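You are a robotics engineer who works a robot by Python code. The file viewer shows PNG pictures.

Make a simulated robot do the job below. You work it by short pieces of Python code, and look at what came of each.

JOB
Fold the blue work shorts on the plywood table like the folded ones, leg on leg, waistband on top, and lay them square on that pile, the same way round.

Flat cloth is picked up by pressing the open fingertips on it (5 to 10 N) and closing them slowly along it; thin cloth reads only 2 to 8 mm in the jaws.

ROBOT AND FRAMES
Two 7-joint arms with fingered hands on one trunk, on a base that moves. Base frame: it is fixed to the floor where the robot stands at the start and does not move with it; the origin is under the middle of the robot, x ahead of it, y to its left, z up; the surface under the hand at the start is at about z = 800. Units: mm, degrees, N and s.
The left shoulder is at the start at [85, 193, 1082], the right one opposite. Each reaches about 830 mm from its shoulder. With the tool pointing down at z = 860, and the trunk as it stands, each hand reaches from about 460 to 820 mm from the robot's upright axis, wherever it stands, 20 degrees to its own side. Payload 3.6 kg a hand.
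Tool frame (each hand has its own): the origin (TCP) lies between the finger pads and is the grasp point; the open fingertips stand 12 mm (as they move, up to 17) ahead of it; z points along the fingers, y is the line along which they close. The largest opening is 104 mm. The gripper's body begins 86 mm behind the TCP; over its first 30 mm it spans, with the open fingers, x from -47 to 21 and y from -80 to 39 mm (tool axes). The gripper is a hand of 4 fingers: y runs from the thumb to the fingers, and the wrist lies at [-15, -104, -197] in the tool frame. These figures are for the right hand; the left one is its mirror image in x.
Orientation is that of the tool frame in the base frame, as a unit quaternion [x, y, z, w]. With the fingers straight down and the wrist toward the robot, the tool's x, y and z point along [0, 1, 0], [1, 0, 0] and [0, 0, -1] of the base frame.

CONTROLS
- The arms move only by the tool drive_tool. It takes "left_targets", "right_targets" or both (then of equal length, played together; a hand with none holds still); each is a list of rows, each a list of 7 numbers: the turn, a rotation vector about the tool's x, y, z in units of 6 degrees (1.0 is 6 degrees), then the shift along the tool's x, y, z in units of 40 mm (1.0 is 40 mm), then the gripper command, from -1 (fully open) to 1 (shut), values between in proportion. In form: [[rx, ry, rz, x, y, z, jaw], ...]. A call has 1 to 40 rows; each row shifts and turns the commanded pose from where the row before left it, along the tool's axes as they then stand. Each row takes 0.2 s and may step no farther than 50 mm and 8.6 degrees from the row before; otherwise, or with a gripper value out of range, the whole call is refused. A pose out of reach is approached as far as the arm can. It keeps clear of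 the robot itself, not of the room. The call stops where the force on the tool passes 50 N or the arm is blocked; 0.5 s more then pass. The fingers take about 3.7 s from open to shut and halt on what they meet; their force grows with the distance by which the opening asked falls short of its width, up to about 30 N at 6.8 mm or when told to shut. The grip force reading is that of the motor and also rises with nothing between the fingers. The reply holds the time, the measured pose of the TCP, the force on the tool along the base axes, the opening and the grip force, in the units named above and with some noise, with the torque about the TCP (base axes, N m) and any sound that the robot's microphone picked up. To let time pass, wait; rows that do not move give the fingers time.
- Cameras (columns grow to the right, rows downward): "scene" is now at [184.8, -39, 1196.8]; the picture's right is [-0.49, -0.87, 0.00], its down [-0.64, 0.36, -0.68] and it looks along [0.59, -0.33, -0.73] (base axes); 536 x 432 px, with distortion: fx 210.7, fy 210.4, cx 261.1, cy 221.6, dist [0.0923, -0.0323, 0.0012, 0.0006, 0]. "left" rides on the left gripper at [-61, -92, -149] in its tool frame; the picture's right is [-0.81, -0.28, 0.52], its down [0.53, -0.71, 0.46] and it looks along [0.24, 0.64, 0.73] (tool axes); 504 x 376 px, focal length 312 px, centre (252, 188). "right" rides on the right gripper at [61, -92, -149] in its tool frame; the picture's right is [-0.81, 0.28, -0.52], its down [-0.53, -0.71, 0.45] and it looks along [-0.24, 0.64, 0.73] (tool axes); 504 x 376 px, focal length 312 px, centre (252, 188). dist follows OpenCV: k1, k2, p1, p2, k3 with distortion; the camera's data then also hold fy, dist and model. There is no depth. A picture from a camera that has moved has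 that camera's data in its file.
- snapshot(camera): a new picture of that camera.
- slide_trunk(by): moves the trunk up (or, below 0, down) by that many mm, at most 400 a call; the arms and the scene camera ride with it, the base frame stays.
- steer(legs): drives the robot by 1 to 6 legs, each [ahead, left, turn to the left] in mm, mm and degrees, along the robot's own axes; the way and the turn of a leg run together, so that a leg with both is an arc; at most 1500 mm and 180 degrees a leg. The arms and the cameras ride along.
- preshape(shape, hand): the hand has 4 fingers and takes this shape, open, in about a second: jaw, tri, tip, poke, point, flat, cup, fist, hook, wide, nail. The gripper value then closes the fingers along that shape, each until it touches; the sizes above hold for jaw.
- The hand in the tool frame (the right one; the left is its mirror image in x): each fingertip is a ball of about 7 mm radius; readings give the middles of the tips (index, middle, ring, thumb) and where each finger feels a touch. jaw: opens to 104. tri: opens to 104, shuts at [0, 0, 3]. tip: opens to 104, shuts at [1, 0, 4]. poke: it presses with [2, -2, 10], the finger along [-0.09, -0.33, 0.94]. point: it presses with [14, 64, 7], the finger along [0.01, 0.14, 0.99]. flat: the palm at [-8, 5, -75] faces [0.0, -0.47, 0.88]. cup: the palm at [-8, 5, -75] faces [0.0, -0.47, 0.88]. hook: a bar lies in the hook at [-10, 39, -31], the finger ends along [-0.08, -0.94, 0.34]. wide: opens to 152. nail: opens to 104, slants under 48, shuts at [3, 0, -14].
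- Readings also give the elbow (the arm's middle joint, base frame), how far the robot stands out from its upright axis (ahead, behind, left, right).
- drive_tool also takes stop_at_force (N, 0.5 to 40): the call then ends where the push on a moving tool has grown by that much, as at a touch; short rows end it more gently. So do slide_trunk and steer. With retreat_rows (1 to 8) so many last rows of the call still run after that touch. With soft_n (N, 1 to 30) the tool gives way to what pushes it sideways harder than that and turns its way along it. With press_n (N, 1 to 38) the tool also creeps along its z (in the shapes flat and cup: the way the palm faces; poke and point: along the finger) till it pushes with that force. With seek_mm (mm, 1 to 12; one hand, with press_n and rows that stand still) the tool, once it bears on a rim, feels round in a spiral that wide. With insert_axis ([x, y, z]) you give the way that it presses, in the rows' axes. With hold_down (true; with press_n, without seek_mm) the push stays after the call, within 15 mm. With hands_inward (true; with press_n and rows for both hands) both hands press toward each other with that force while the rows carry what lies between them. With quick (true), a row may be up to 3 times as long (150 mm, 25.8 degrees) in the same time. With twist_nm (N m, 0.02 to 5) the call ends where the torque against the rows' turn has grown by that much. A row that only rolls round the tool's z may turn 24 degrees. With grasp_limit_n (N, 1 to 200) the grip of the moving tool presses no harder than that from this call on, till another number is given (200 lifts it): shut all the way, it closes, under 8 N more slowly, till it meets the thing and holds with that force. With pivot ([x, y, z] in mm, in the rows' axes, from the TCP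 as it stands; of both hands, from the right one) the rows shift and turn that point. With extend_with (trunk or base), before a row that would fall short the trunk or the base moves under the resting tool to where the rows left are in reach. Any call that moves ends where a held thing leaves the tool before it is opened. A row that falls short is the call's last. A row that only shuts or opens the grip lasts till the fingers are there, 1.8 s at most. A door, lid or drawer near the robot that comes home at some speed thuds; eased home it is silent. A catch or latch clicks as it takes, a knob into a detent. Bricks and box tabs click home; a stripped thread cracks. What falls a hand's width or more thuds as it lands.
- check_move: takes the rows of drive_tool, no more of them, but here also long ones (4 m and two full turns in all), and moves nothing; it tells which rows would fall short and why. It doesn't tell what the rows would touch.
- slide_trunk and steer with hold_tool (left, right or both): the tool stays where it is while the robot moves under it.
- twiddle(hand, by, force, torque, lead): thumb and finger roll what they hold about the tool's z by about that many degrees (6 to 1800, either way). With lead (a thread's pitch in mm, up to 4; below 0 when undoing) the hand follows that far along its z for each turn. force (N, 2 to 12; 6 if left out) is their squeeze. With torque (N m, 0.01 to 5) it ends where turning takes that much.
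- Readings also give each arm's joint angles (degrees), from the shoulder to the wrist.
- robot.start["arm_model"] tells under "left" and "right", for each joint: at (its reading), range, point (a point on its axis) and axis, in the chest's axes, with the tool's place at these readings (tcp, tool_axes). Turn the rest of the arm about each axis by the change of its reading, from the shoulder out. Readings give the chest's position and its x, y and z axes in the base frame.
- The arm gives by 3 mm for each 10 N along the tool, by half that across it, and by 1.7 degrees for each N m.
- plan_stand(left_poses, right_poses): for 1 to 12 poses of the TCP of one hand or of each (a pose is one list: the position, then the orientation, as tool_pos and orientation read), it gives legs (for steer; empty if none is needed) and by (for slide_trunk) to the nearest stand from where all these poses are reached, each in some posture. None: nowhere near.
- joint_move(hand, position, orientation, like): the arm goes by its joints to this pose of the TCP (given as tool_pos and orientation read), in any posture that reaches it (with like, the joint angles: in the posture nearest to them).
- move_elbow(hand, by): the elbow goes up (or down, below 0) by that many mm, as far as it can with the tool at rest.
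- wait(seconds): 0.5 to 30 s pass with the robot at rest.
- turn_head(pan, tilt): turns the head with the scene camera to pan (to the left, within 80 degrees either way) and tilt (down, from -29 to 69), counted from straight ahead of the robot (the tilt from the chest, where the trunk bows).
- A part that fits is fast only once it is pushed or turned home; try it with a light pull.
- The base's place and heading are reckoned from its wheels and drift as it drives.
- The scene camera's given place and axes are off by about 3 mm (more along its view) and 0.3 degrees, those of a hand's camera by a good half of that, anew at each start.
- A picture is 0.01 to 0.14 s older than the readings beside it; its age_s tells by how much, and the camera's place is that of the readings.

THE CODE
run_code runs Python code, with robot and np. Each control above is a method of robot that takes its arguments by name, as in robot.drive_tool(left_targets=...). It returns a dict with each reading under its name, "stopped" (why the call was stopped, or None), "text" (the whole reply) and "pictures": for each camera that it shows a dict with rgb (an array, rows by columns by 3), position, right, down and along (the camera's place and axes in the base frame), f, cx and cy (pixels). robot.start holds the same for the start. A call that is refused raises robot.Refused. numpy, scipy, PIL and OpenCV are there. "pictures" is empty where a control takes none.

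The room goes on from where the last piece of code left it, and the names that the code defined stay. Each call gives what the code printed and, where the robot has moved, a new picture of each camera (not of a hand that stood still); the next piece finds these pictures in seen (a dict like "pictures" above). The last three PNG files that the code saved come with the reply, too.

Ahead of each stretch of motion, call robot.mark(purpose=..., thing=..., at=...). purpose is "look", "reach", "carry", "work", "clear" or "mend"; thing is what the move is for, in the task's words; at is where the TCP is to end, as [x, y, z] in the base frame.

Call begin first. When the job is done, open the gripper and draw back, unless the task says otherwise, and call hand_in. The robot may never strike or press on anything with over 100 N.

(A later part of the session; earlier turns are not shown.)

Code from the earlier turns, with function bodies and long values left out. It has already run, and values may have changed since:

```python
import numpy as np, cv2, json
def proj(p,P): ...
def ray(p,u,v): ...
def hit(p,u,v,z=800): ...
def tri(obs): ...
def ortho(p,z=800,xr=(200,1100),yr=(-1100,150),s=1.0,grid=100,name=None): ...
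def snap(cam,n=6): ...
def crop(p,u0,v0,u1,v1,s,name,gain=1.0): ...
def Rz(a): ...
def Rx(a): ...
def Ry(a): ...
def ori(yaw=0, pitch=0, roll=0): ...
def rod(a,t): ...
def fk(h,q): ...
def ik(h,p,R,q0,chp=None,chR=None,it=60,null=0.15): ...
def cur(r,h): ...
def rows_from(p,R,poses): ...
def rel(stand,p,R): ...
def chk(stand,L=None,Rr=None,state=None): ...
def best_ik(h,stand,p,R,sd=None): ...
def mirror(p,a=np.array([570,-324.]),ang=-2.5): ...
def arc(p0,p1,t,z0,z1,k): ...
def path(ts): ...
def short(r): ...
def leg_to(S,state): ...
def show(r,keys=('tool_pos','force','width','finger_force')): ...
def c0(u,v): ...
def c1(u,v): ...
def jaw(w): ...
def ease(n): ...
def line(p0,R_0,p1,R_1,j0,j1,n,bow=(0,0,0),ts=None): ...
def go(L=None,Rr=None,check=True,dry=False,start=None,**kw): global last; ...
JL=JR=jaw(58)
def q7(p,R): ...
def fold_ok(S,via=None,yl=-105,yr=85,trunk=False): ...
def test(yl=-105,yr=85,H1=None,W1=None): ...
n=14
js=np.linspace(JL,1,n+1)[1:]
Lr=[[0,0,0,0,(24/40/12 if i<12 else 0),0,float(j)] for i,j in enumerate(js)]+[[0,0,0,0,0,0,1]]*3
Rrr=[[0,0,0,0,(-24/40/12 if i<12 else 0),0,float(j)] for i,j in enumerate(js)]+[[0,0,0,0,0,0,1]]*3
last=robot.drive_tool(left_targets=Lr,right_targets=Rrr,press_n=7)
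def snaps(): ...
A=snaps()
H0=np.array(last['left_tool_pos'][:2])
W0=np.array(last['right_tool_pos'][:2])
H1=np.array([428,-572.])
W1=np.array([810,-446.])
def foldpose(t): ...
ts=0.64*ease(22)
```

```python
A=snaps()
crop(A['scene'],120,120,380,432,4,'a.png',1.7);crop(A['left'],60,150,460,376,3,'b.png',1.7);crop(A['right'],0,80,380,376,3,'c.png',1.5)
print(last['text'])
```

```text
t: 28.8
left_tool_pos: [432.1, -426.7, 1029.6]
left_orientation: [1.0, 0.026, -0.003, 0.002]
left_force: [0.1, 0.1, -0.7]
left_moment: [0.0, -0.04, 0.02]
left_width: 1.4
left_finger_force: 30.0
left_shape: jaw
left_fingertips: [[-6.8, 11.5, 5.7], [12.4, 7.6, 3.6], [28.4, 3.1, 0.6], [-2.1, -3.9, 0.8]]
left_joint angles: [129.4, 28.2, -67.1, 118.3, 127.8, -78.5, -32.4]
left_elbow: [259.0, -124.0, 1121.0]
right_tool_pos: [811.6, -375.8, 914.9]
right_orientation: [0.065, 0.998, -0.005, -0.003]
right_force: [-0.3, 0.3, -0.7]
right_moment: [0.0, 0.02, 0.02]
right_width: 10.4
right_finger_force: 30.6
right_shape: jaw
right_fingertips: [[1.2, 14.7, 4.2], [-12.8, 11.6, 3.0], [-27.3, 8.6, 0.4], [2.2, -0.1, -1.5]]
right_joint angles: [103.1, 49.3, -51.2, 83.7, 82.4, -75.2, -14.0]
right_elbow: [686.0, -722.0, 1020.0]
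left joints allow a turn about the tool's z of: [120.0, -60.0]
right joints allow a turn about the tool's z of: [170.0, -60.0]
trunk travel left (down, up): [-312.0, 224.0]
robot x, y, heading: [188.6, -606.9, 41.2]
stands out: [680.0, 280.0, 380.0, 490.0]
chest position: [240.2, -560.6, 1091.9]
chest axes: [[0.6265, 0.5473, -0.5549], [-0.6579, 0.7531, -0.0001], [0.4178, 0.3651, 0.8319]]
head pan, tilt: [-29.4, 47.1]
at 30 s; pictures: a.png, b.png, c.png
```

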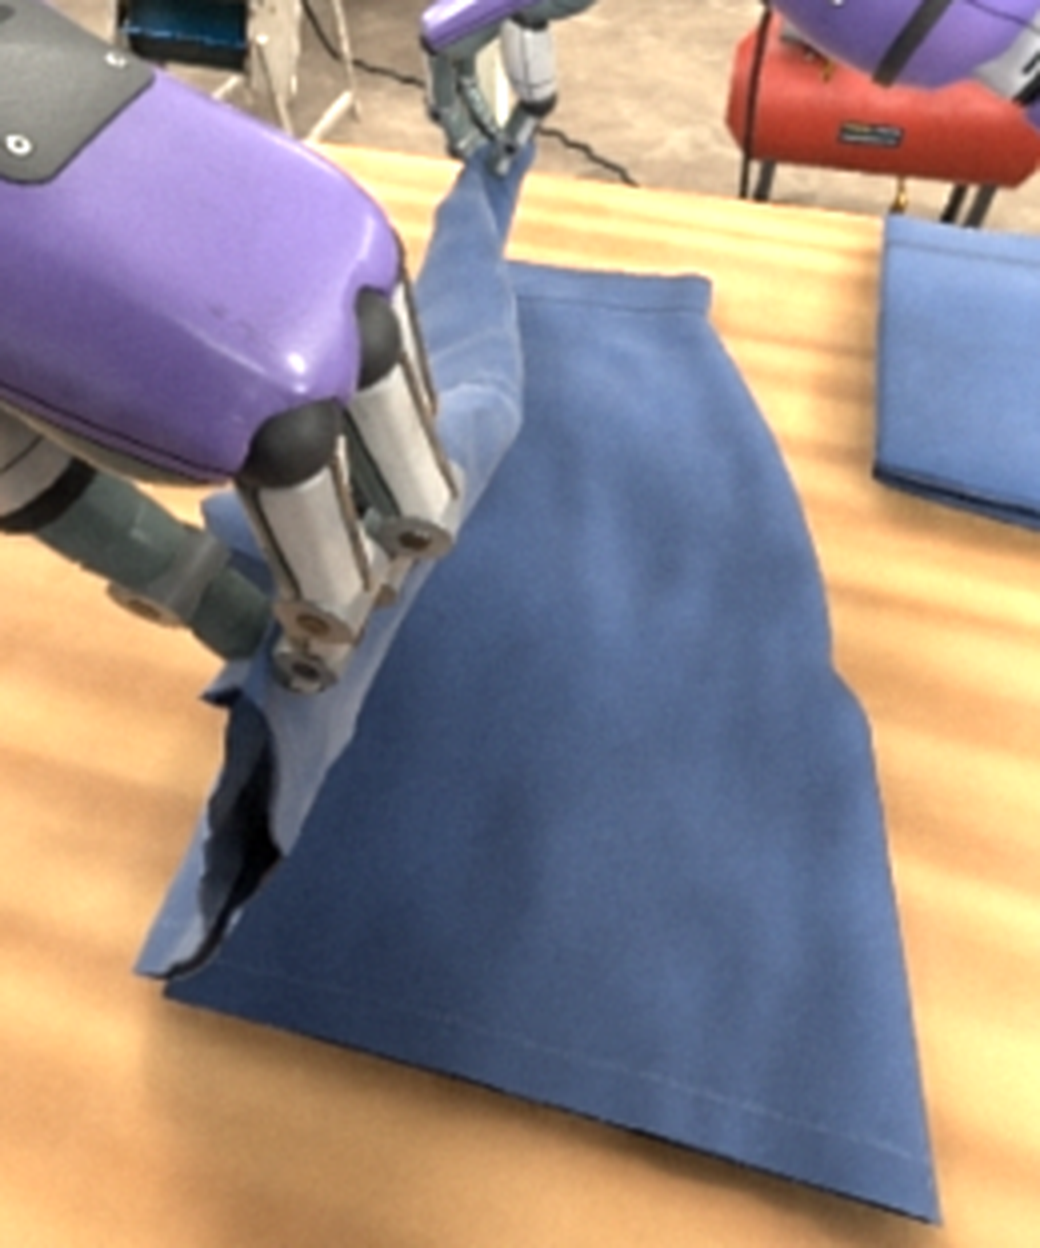

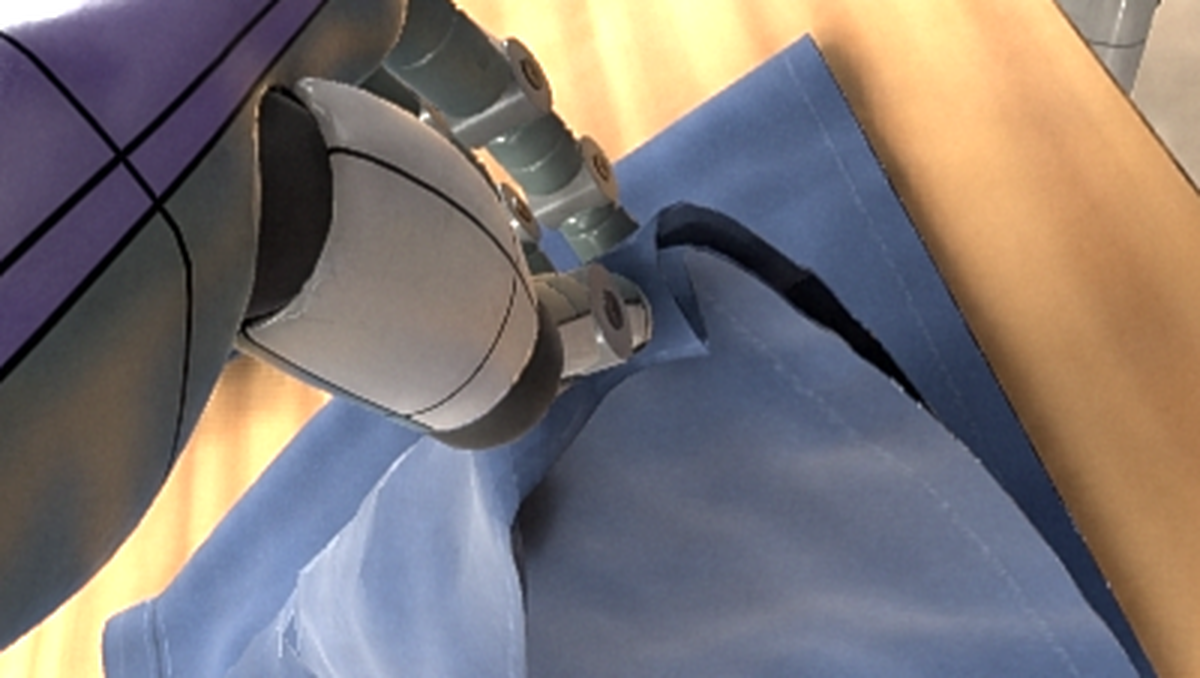

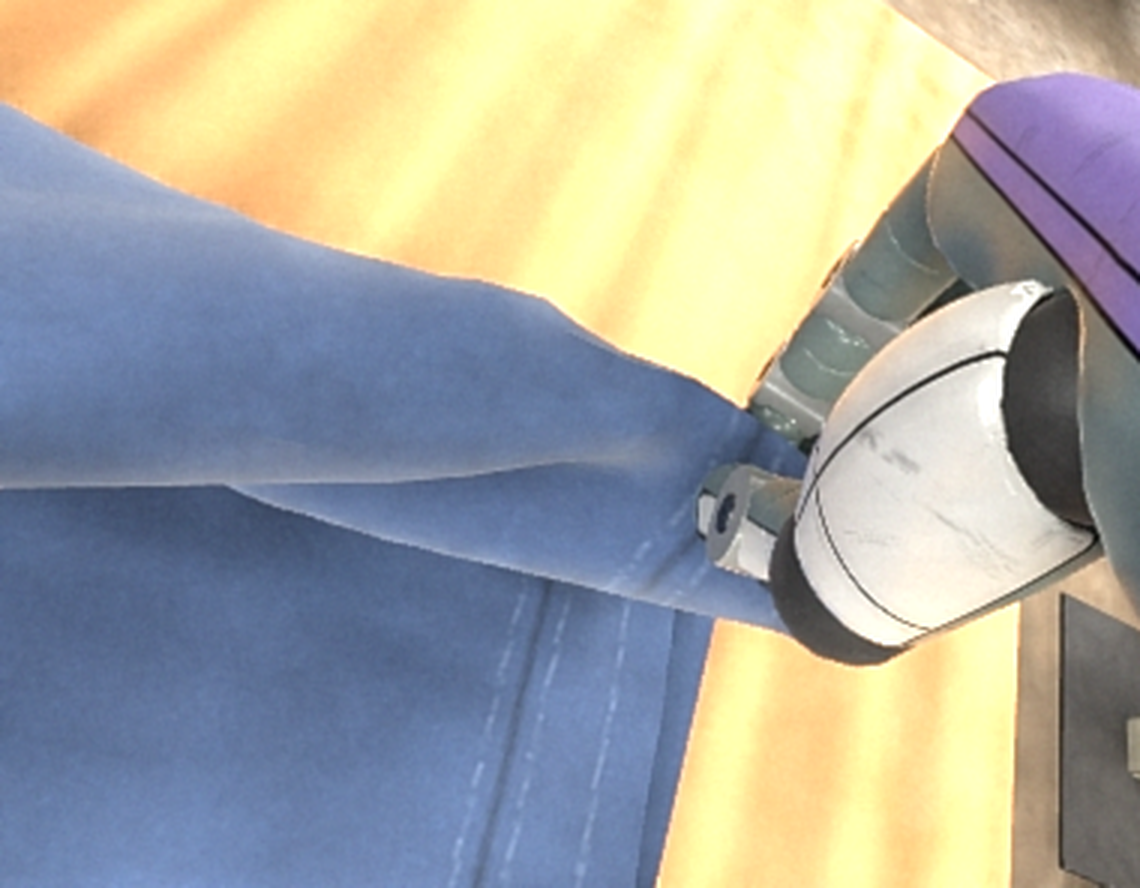

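```python
def endpath(rl,rr,yl=-105,yr=95,n=16,t1=1.0,zl=838,zr=835):
    L=[];Rr=[]
    for e in ease(n):
        t=0.64+(t1-0.64)*e; s=e
        L.append((arc(H0,H1,t,813,835,.9)+[0,0,(zl-835)*s],ori(-87+(yl+87)*s,0,rl*s),1))
        Rr.append((arc(W0,W1,t,813,835,.82)+[0,0,(zr-835)*s],ori(82.4+(yr-82.4)*s,0,rr*s),1))
    return L,Rr
for rl,rr,yl in [(40,40,-105),(30,40,-105),(20,40,-105),(30,40,-90),(40,40,-90),(10,40,-105),(30,30,-120)]:
    L,Rr=endpath(rl,rr,yl)
    c=robot.check_move(left_targets=rows_from(*cur(last,'left'),L),right_targets=rows_from(*cur(last,'right'),Rr))
    print(rl,rr,yl,short(c)[:400])
```

```text
40 40 -105 left hand would fall short: row 12, 13, 14, 15, 16 (row 12: the arm would meet the other arm; short by 18.0 mm and 3.0 degrees; the last pose is in reach with the trunk moved by 50.0 mm; with extend_with the robot looks for a place from which the rows are in r
30 40 -105 every row is in reach
20 40 -105 every row is in reach
30 40 -90 left hand would fall short: row 12, 13, 14, 15, 16 (row 12: the arm would meet the other arm; short by 3.0 mm and 0.0 degrees; another posture of the arm reaches the last pose; with extend_with the robot looks for a place from which the rows are in reach)
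40 40 -90 left hand would fall short: row 10, 12, 13, 14, 15, 16 (row 10: the arm would meet the robot's body; short by 14.0 mm and 2.0 degrees; the last pose is in reach with the trunk moved by 50.0 mm; with extend_with the robot looks for a place from which the rows a
10 40 -105 every row is in reach
30 30 -120 every row is in reach
at 30 s; pictures: scene
```

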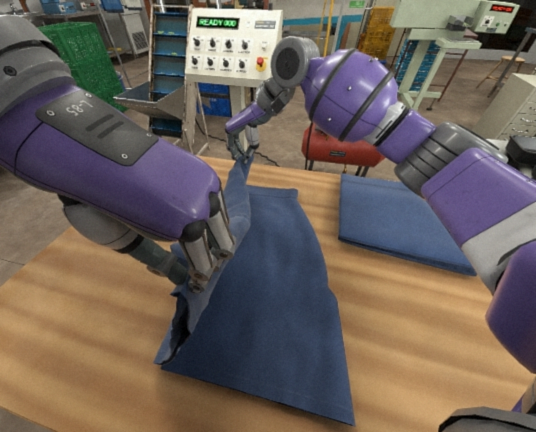

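```python
L,Rr=endpath(28,40,-115,95,18,1.0,850,842)
r=go(L,Rr)
A=snaps()
crop(A['scene'],120,120,420,432,4,'a.png',1.7);crop(A['left'],0,0,504,376,2,'b.png',1.7);crop(A['right'],0,0,504,376,2,'c.png',1.5)
```

```text
t 33.7 stopped None base [188.7, -606.9, 41.2]
  left ('tool_pos', [428.4, -570.7, 848.9]) ('force', [0.1, -0.3, 0.0]) ('width', 1.4) ('finger_force', 29.9)
  right ('tool_pos', [810.2, -447.0, 842.3]) ('force', [0.1, -0.4, 0.3]) ('width', 6.8) ('finger_force', 29.7)
at 34 s; pictures: scene, right, left, a.png, b.png, c.png
```

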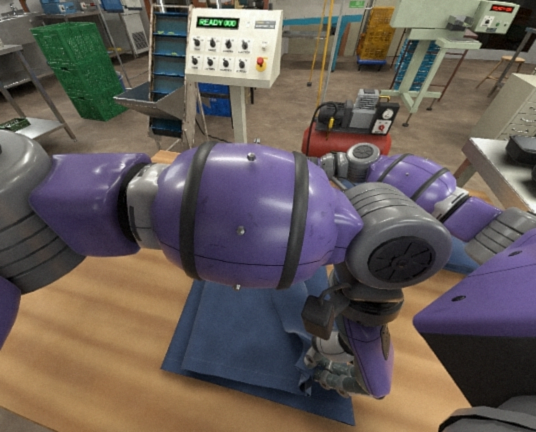

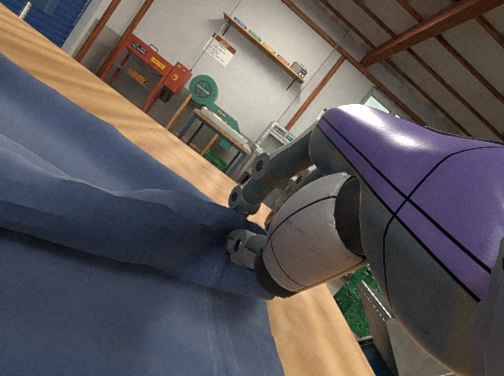

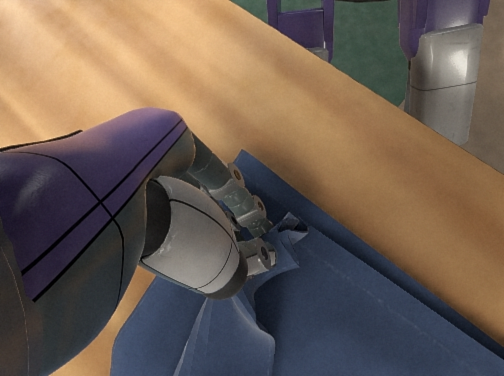

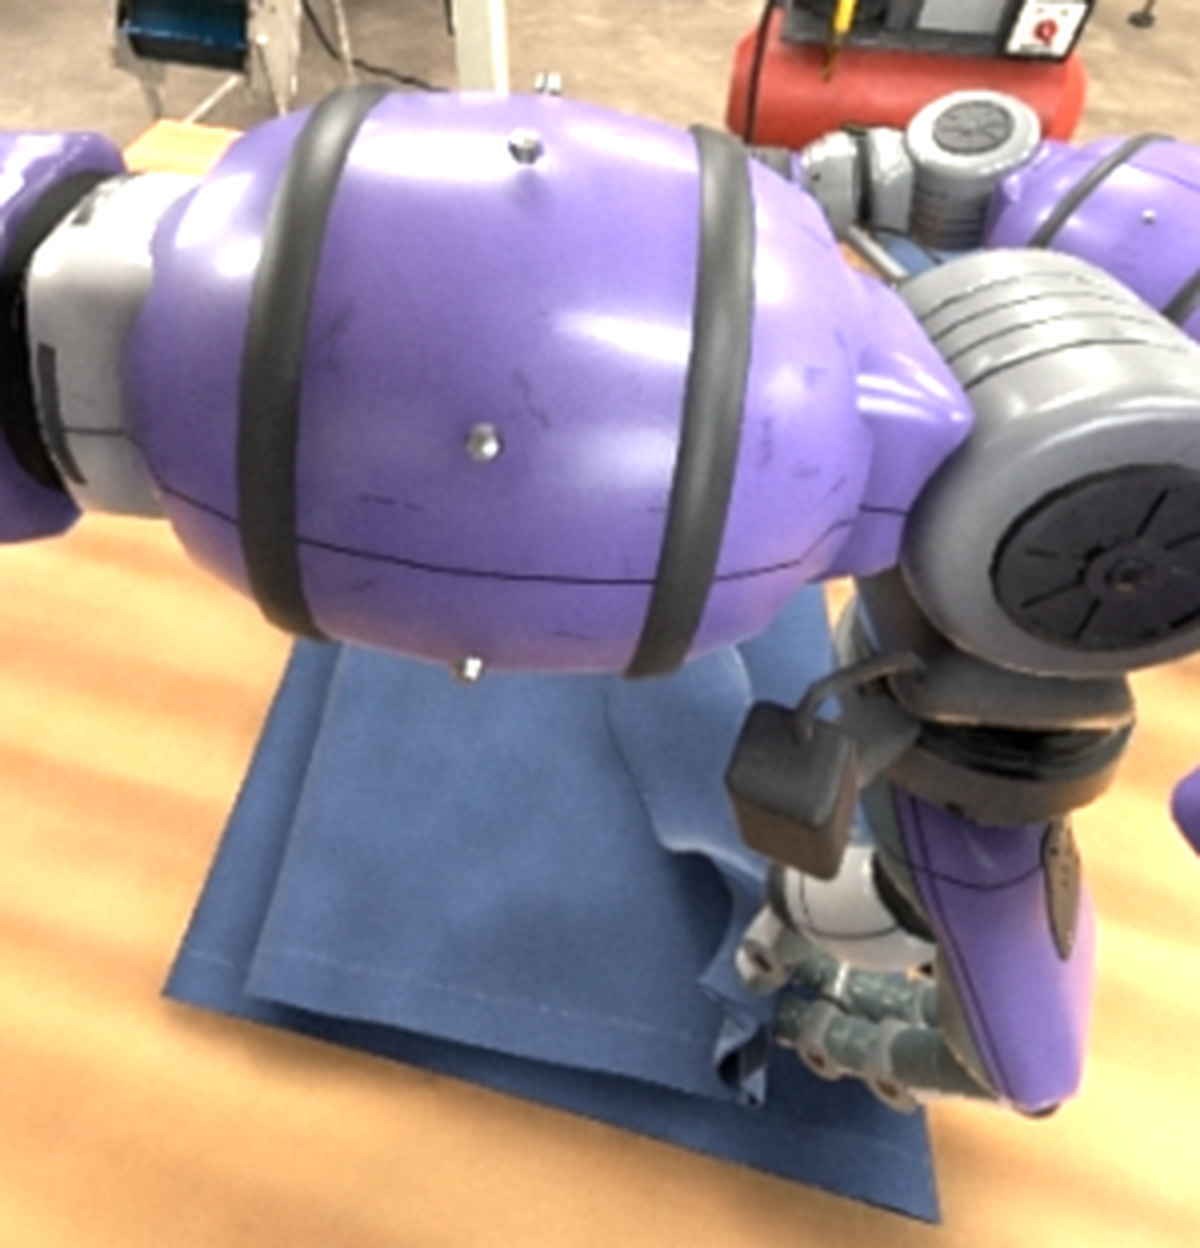

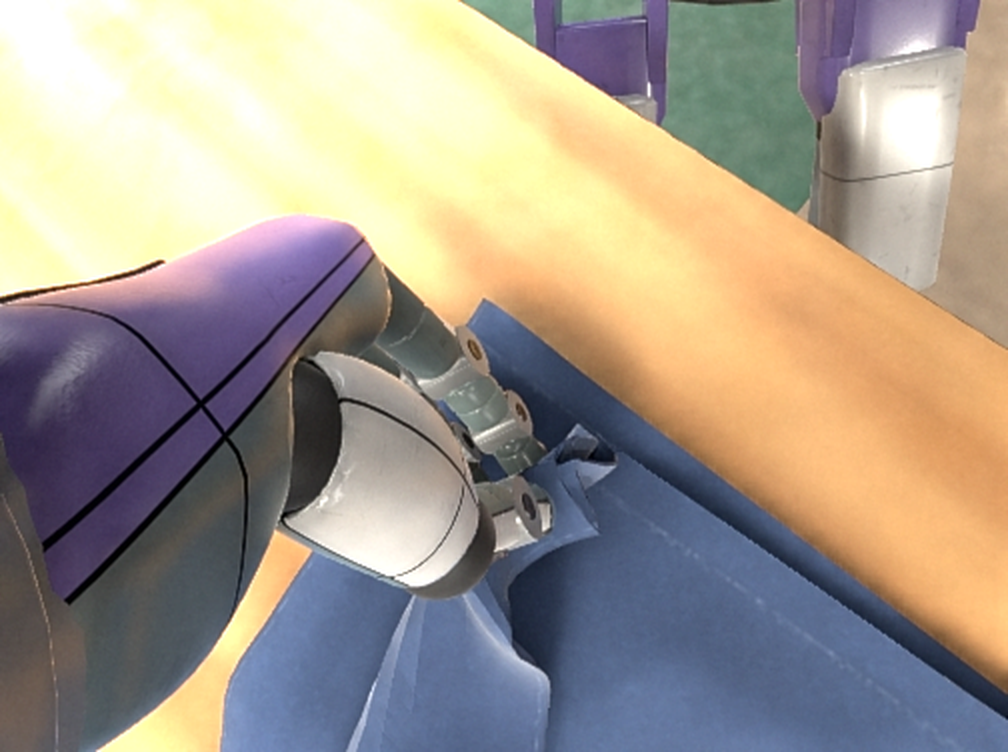

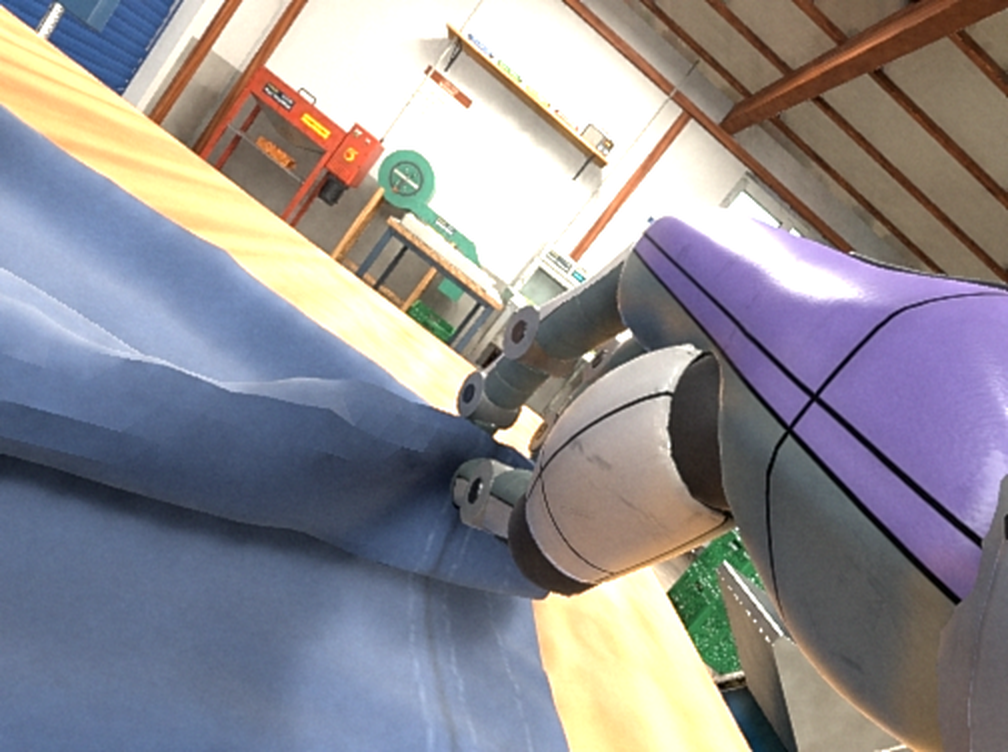

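```python
ortho(A['scene'],z=808,name='o1.png',xr=(330,600),yr=(-700,-280),s=2.5,grid=50)
ortho(A['left'],z=808,name='o2.png',xr=(330,600),yr=(-700,-280),s=2.5,grid=50)
print(hit(A['scene'],120+245/4,120+992/4,810),hit(A['scene'],120+163/4,120+992/4,803),hit(A['scene'],120+942/4,120+1222/4,803))
```

```text
[ 391.24567485 -384.47848537  810.        ] [ 386.35230968 -351.99320764  803.        ] [ 382.60869623 -632.59374619  803.        ]
at 34 s; pictures: o1.png, o2.png
```

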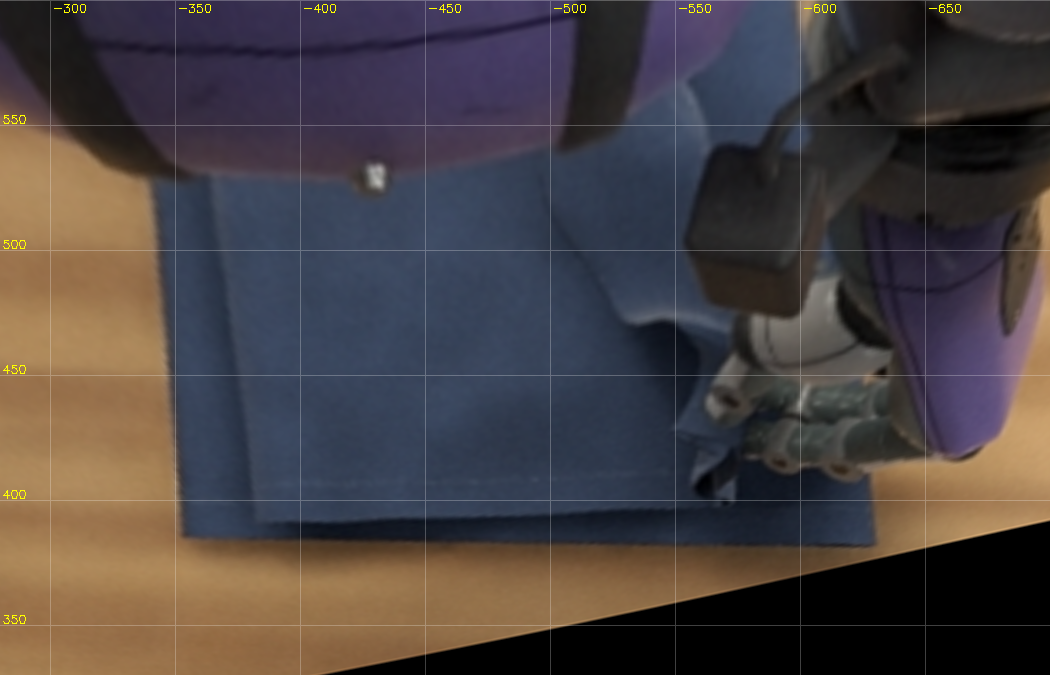

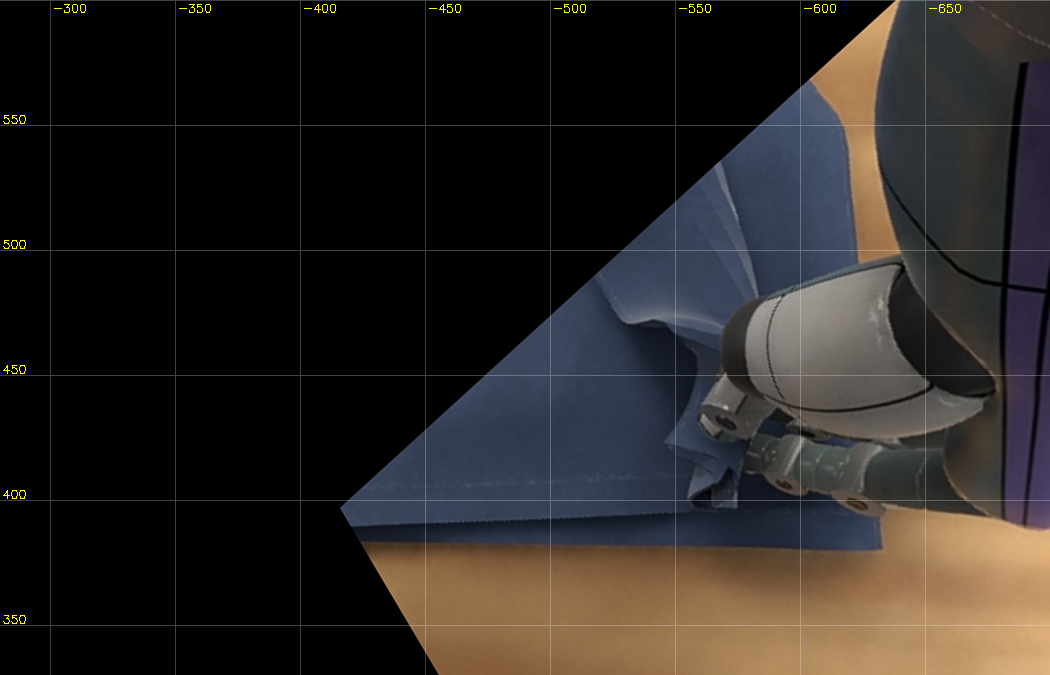

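```python
robot.mark(purpose='mend',thing='line the top leg up with the lower leg',at=[415,-536,847])
pl,Rl=cur(last,'left');pr,R_=cur(last,'right')
L=[];Rr=[]
n=26
for t in np.linspace(0,1,n+1)[1:]:
    s=np.sin(np.pi*t)**2*0.75+0.25*np.sin(np.pi*t); e=min(1,t*2)
    a=np.radians(10+56*s); rad=252+(217-252)*min(1,t*3)
    L.append((np.array([428-13*e,-322-rad*np.cos(a),808+rad*np.sin(a)]),ori(-115+15*s,0,28-18*s),1))
    a=np.radians(16+50*s); rad=131+(118-131)*min(1,t*3)
    Rr.append((np.array([810-4*e,-321-rad*np.cos(a),808+rad*np.sin(a)]),ori(95-5*s,0,40-20*s),1))
go(L,Rr,dry=True)
r=go(L,Rr)
A=snaps()
ortho(A['scene'],z=808,name='o1.png',xr=(330,600),yr=(-700,-280),s=2.5,grid=50)
```

```text
left_targets 26 max step 25.4 2.6
right_targets 26 max step 12.0 2.3
every row is in reach
left fingertips at the last pose, as now bent (base frame): [[404.0, -540.0, 838.0], [423.0, -545.0, 837.0], [440.0, -549.0, 839.0], [414.0, -531.0, 847.0]]
right fingertips at the last pose, as now bent (base frame): [[791.0, -421.0, 846.0], [817.0, -423.0, 846.0], [832.0, -427.0, 845.0], [800.0, -434.0, 842.0]]
t 39.3 stopped None base [188.6, -606.9, 41.2]
  left ('tool_pos', [415.9, -536.2, 846.2]) ('force', [-0.2, -0.4, -0.2]) ('width', 1.4) ('finger_force', 30.1)
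  right ('tool_pos', [806.3, -434.2, 840.9]) ('force', [-0.2, -0.3, 0.3]) ('width', 4.1) ('finger_force', 30.0)
at 39 s; pictures: scene, right, left, o1.png
```

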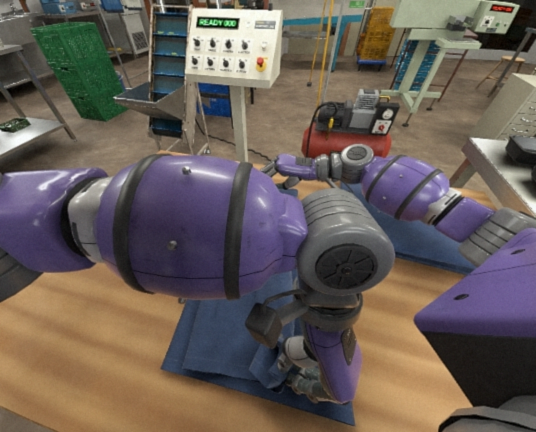

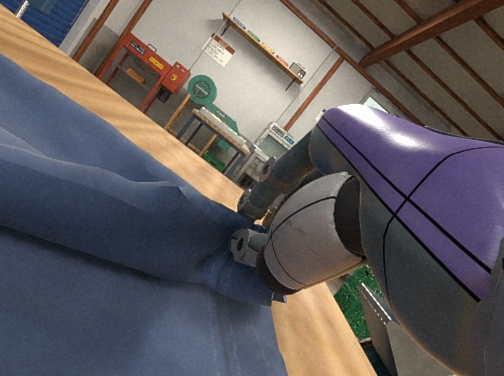

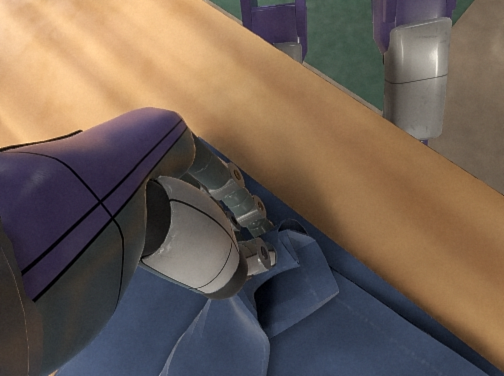

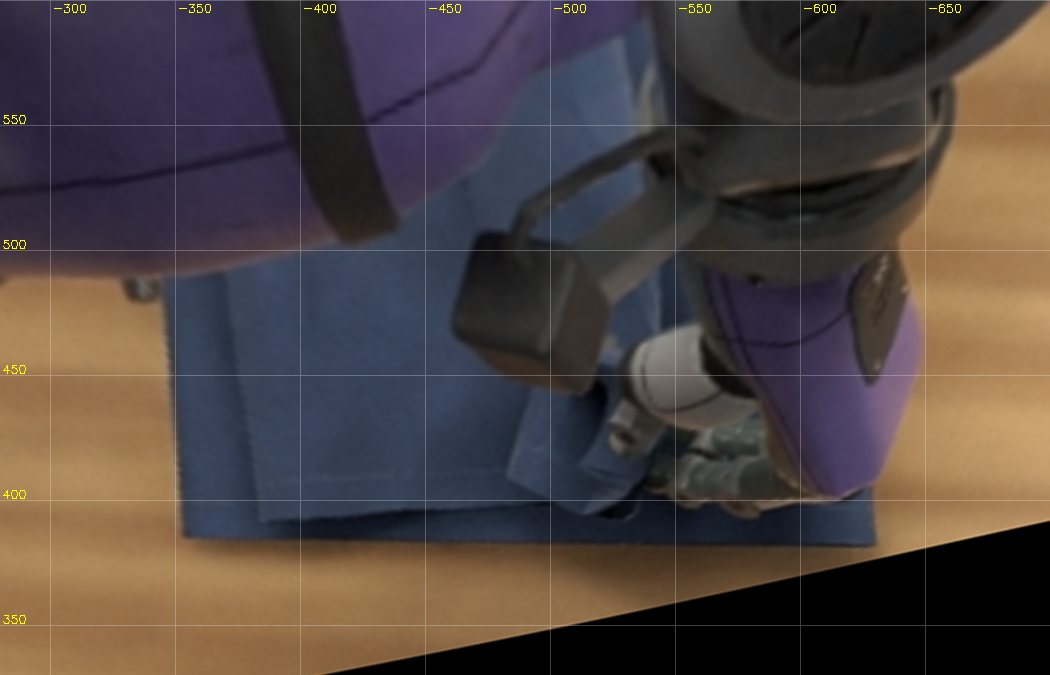

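```python
robot.mark(purpose='mend',thing='line the top leg up with the lower leg',at=[424,-420,1034])
L=[];Rr=[]
for s in ease(14):
    a=np.radians(10+56.6*s); rad=218+(246-218)*s
    L.append((np.array([416+8*s,-322-rad*np.cos(a),808+rad*np.sin(a)]),ori(-115+20*s,0,28-20*s),1))
    a=np.radians(16+50*s); rad=118+3*s
    Rr.append((np.array([806+2*s,-321-rad*np.cos(a),808+rad*np.sin(a)]),ori(95-8*s,0,40-25*s),1))
r=go(L,Rr)
A=snaps()
crop(A['scene'],120,120,380,432,4,'a.png',1.7)
```

```text
t 42.6 stopped None base [188.6, -606.9, 41.2]
  left ('tool_pos', [424.2, -418.8, 1033.5]) ('force', [0.2, -0.4, -0.9]) ('width', 1.4) ('finger_force', 30.4)
  right ('tool_pos', [807.9, -369.5, 917.8]) ('force', [-0.5, -0.2, -0.6]) ('width', 4.0) ('finger_force', 30.2)
at 44 s; pictures: scene, right, left, a.png
```

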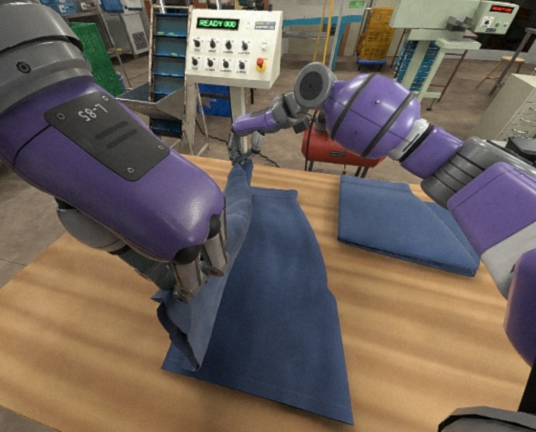

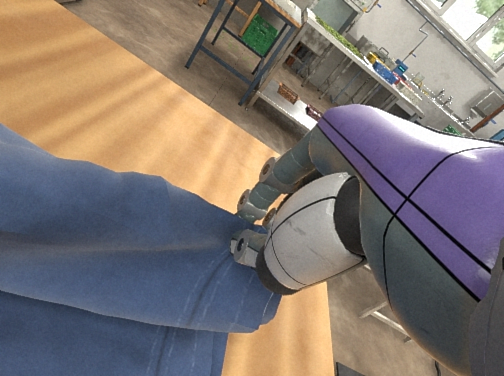

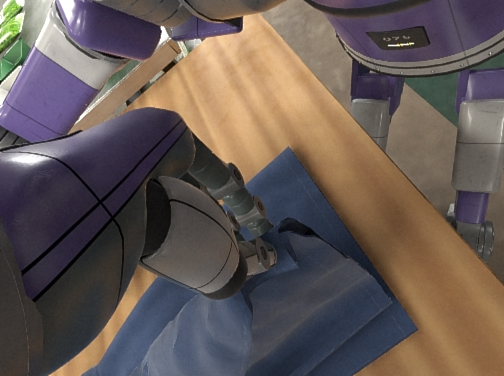

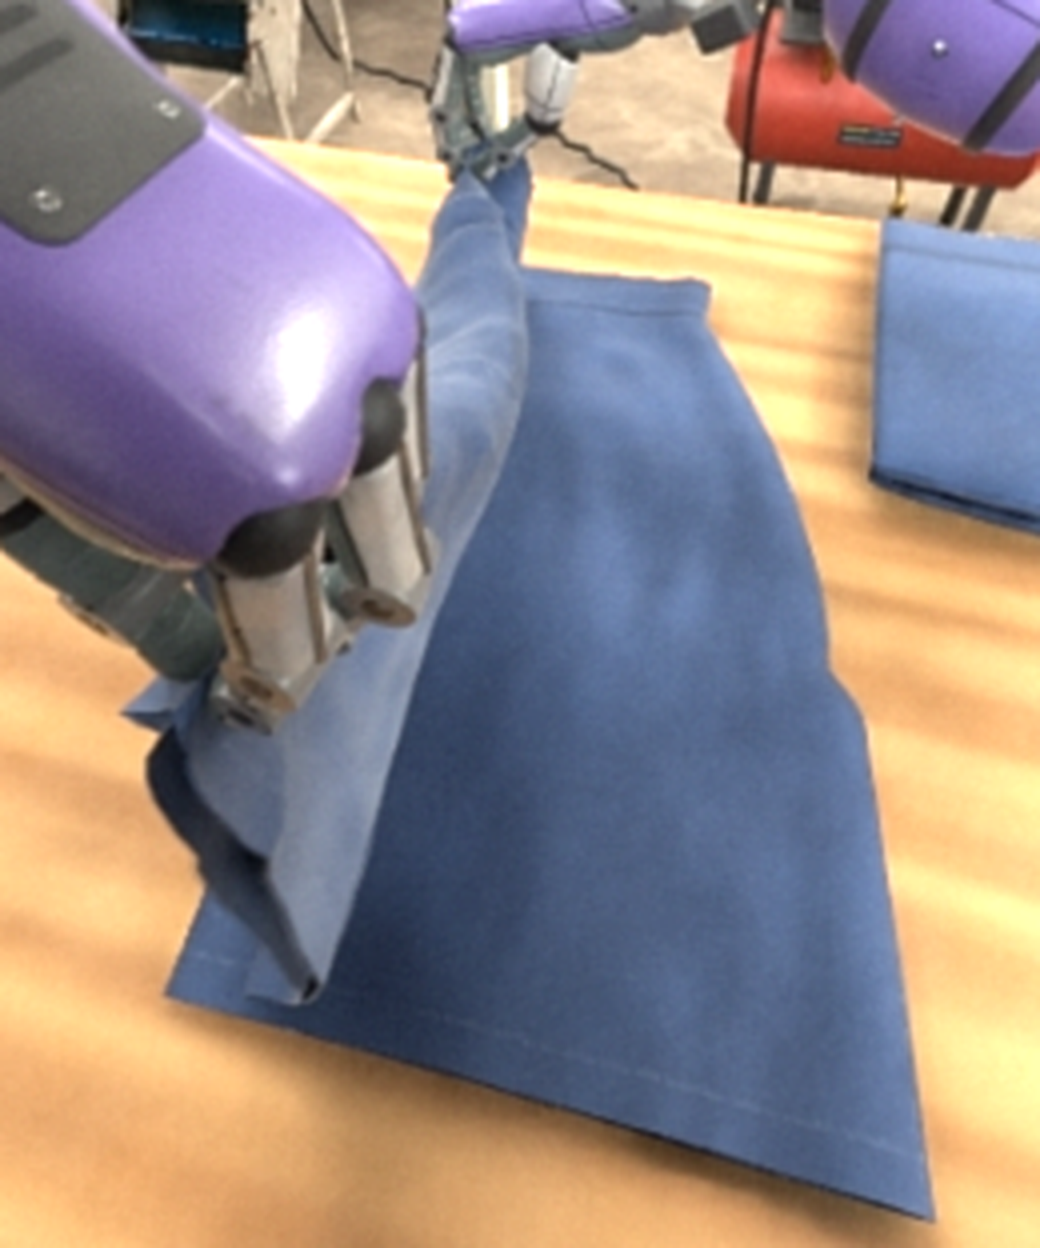

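```python
robot.mark(purpose='mend',thing='line the top leg up with the lower leg',at=[424,-372,1060])
L=line(*cur(last,'left'),(424,-372,1060),ori(-90,0,5),1,1,7,bow=(0,-6,6))
Rr=line(*cur(last,'right'),(808,-348,926),ori(85,0,10),1,1,7)
r=go(L,Rr)
A=snaps()
crop(A['scene'],60,120,380,432,4,'a.png',1.7)
ortho(A['left'],z=808,name='o2.png',xr=(330,600),yr=(-700,-280),s=2.5,grid=50)
```

```text
t 45.5 stopped None base [188.6, -606.9, 41.2]
  left ('tool_pos', [423.2, -371.8, 1059.2]) ('force', [0.0, -0.4, -0.8]) ('width', 1.3) ('finger_force', 29.5)
  right ('tool_pos', [807.8, -348.0, 926.1]) ('force', [-0.1, -0.3, -0.7]) ('width', 4.0) ('finger_force', 29.4)
at 47 s; pictures: scene, right, left, a.png, o2.png
```

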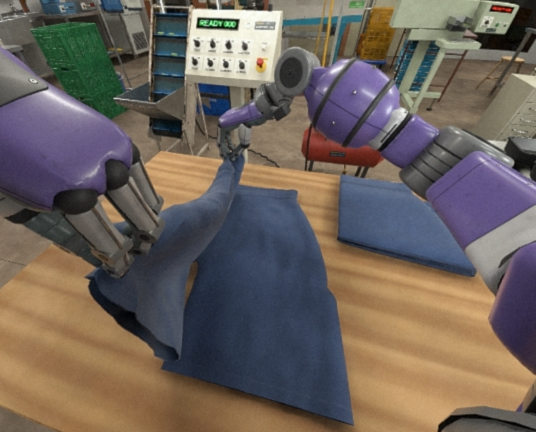

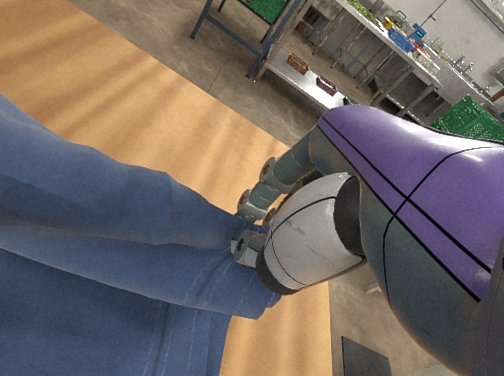

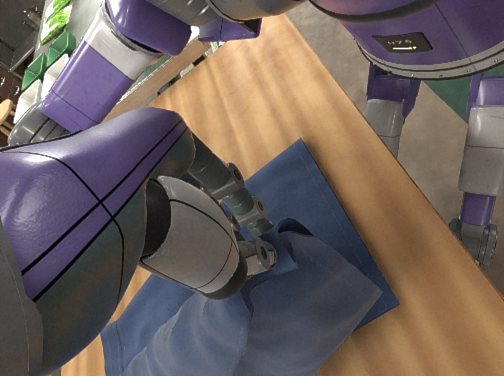

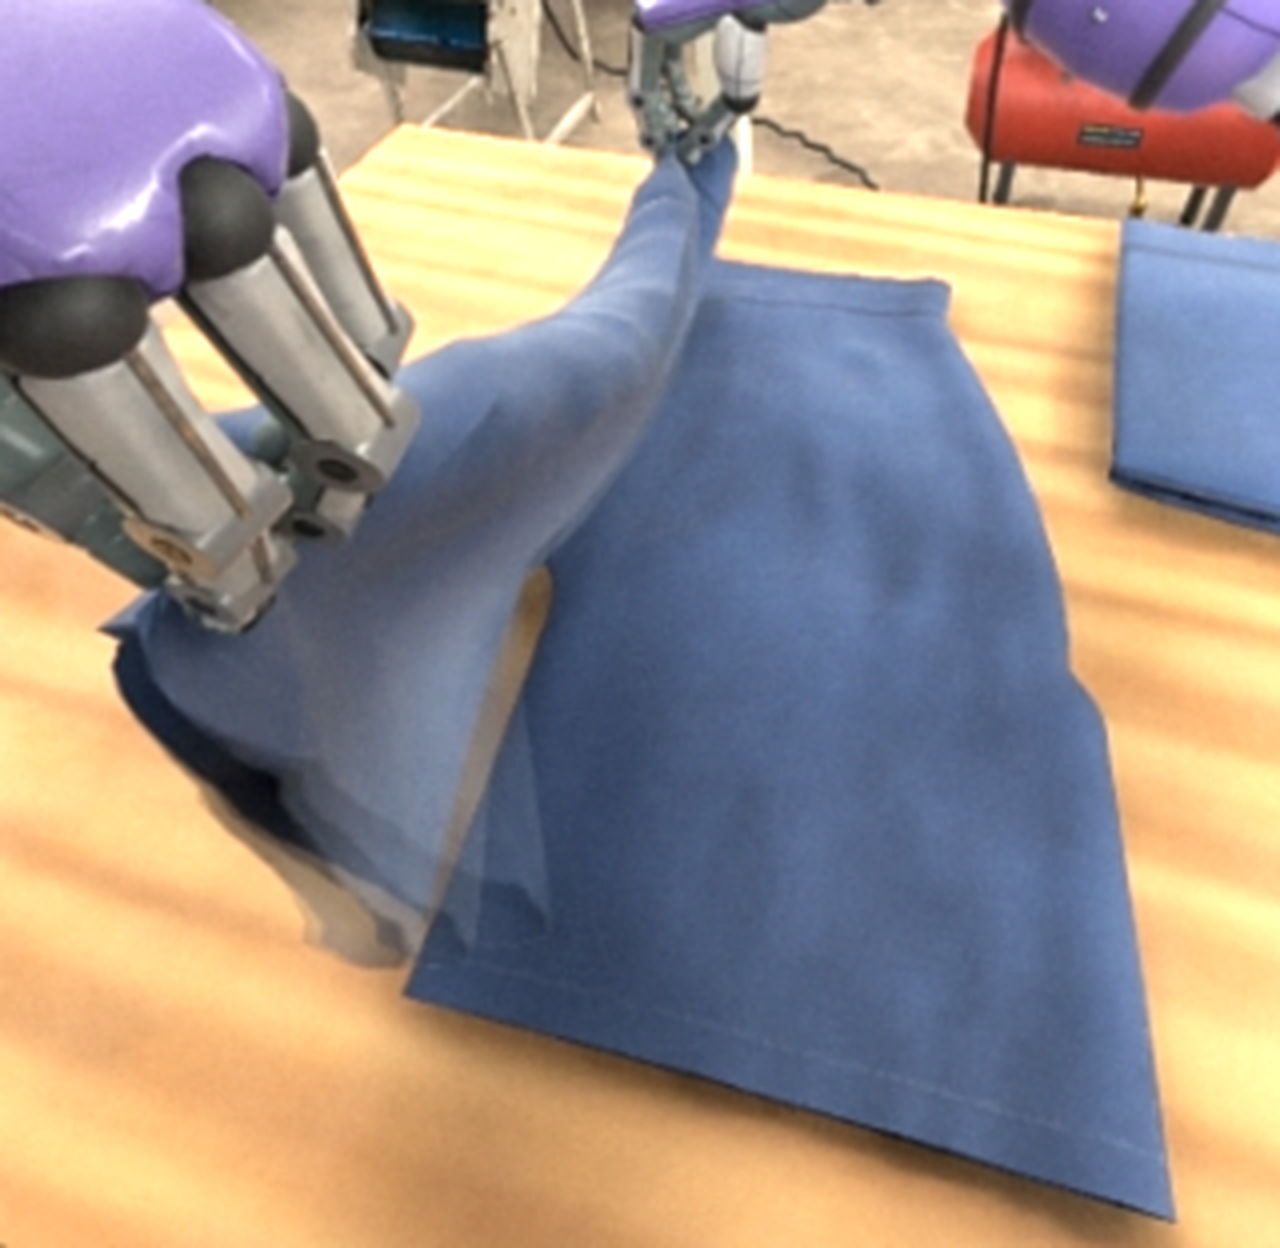

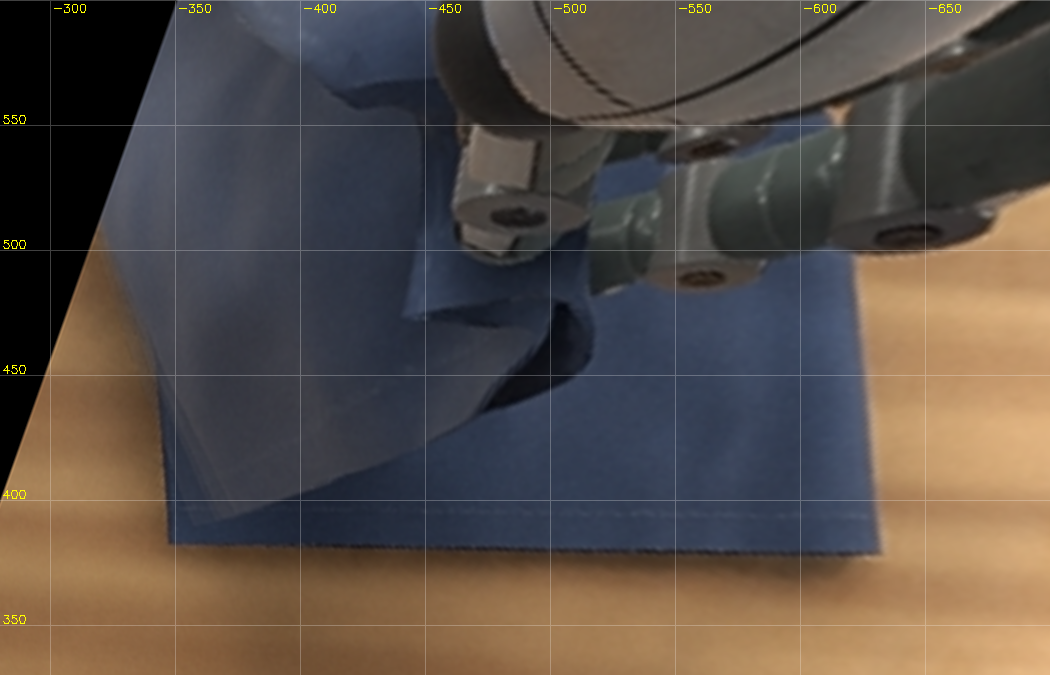

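```python
last=robot.wait(seconds=3)
A={c:snap(c,1) for c in ['scene','left']};B={c:snap(c,1) for c in ['scene','left']}
crop(A['scene'],60,240,260,400,5,'a.png',1.7);crop(B['scene'],60,240,260,400,5,'b.png',1.7)
crop(A['left'],260,180,440,376,5,'c.png',1.7)
```

```text
at 51 s; pictures: scene, a.png, b.png, c.png
```

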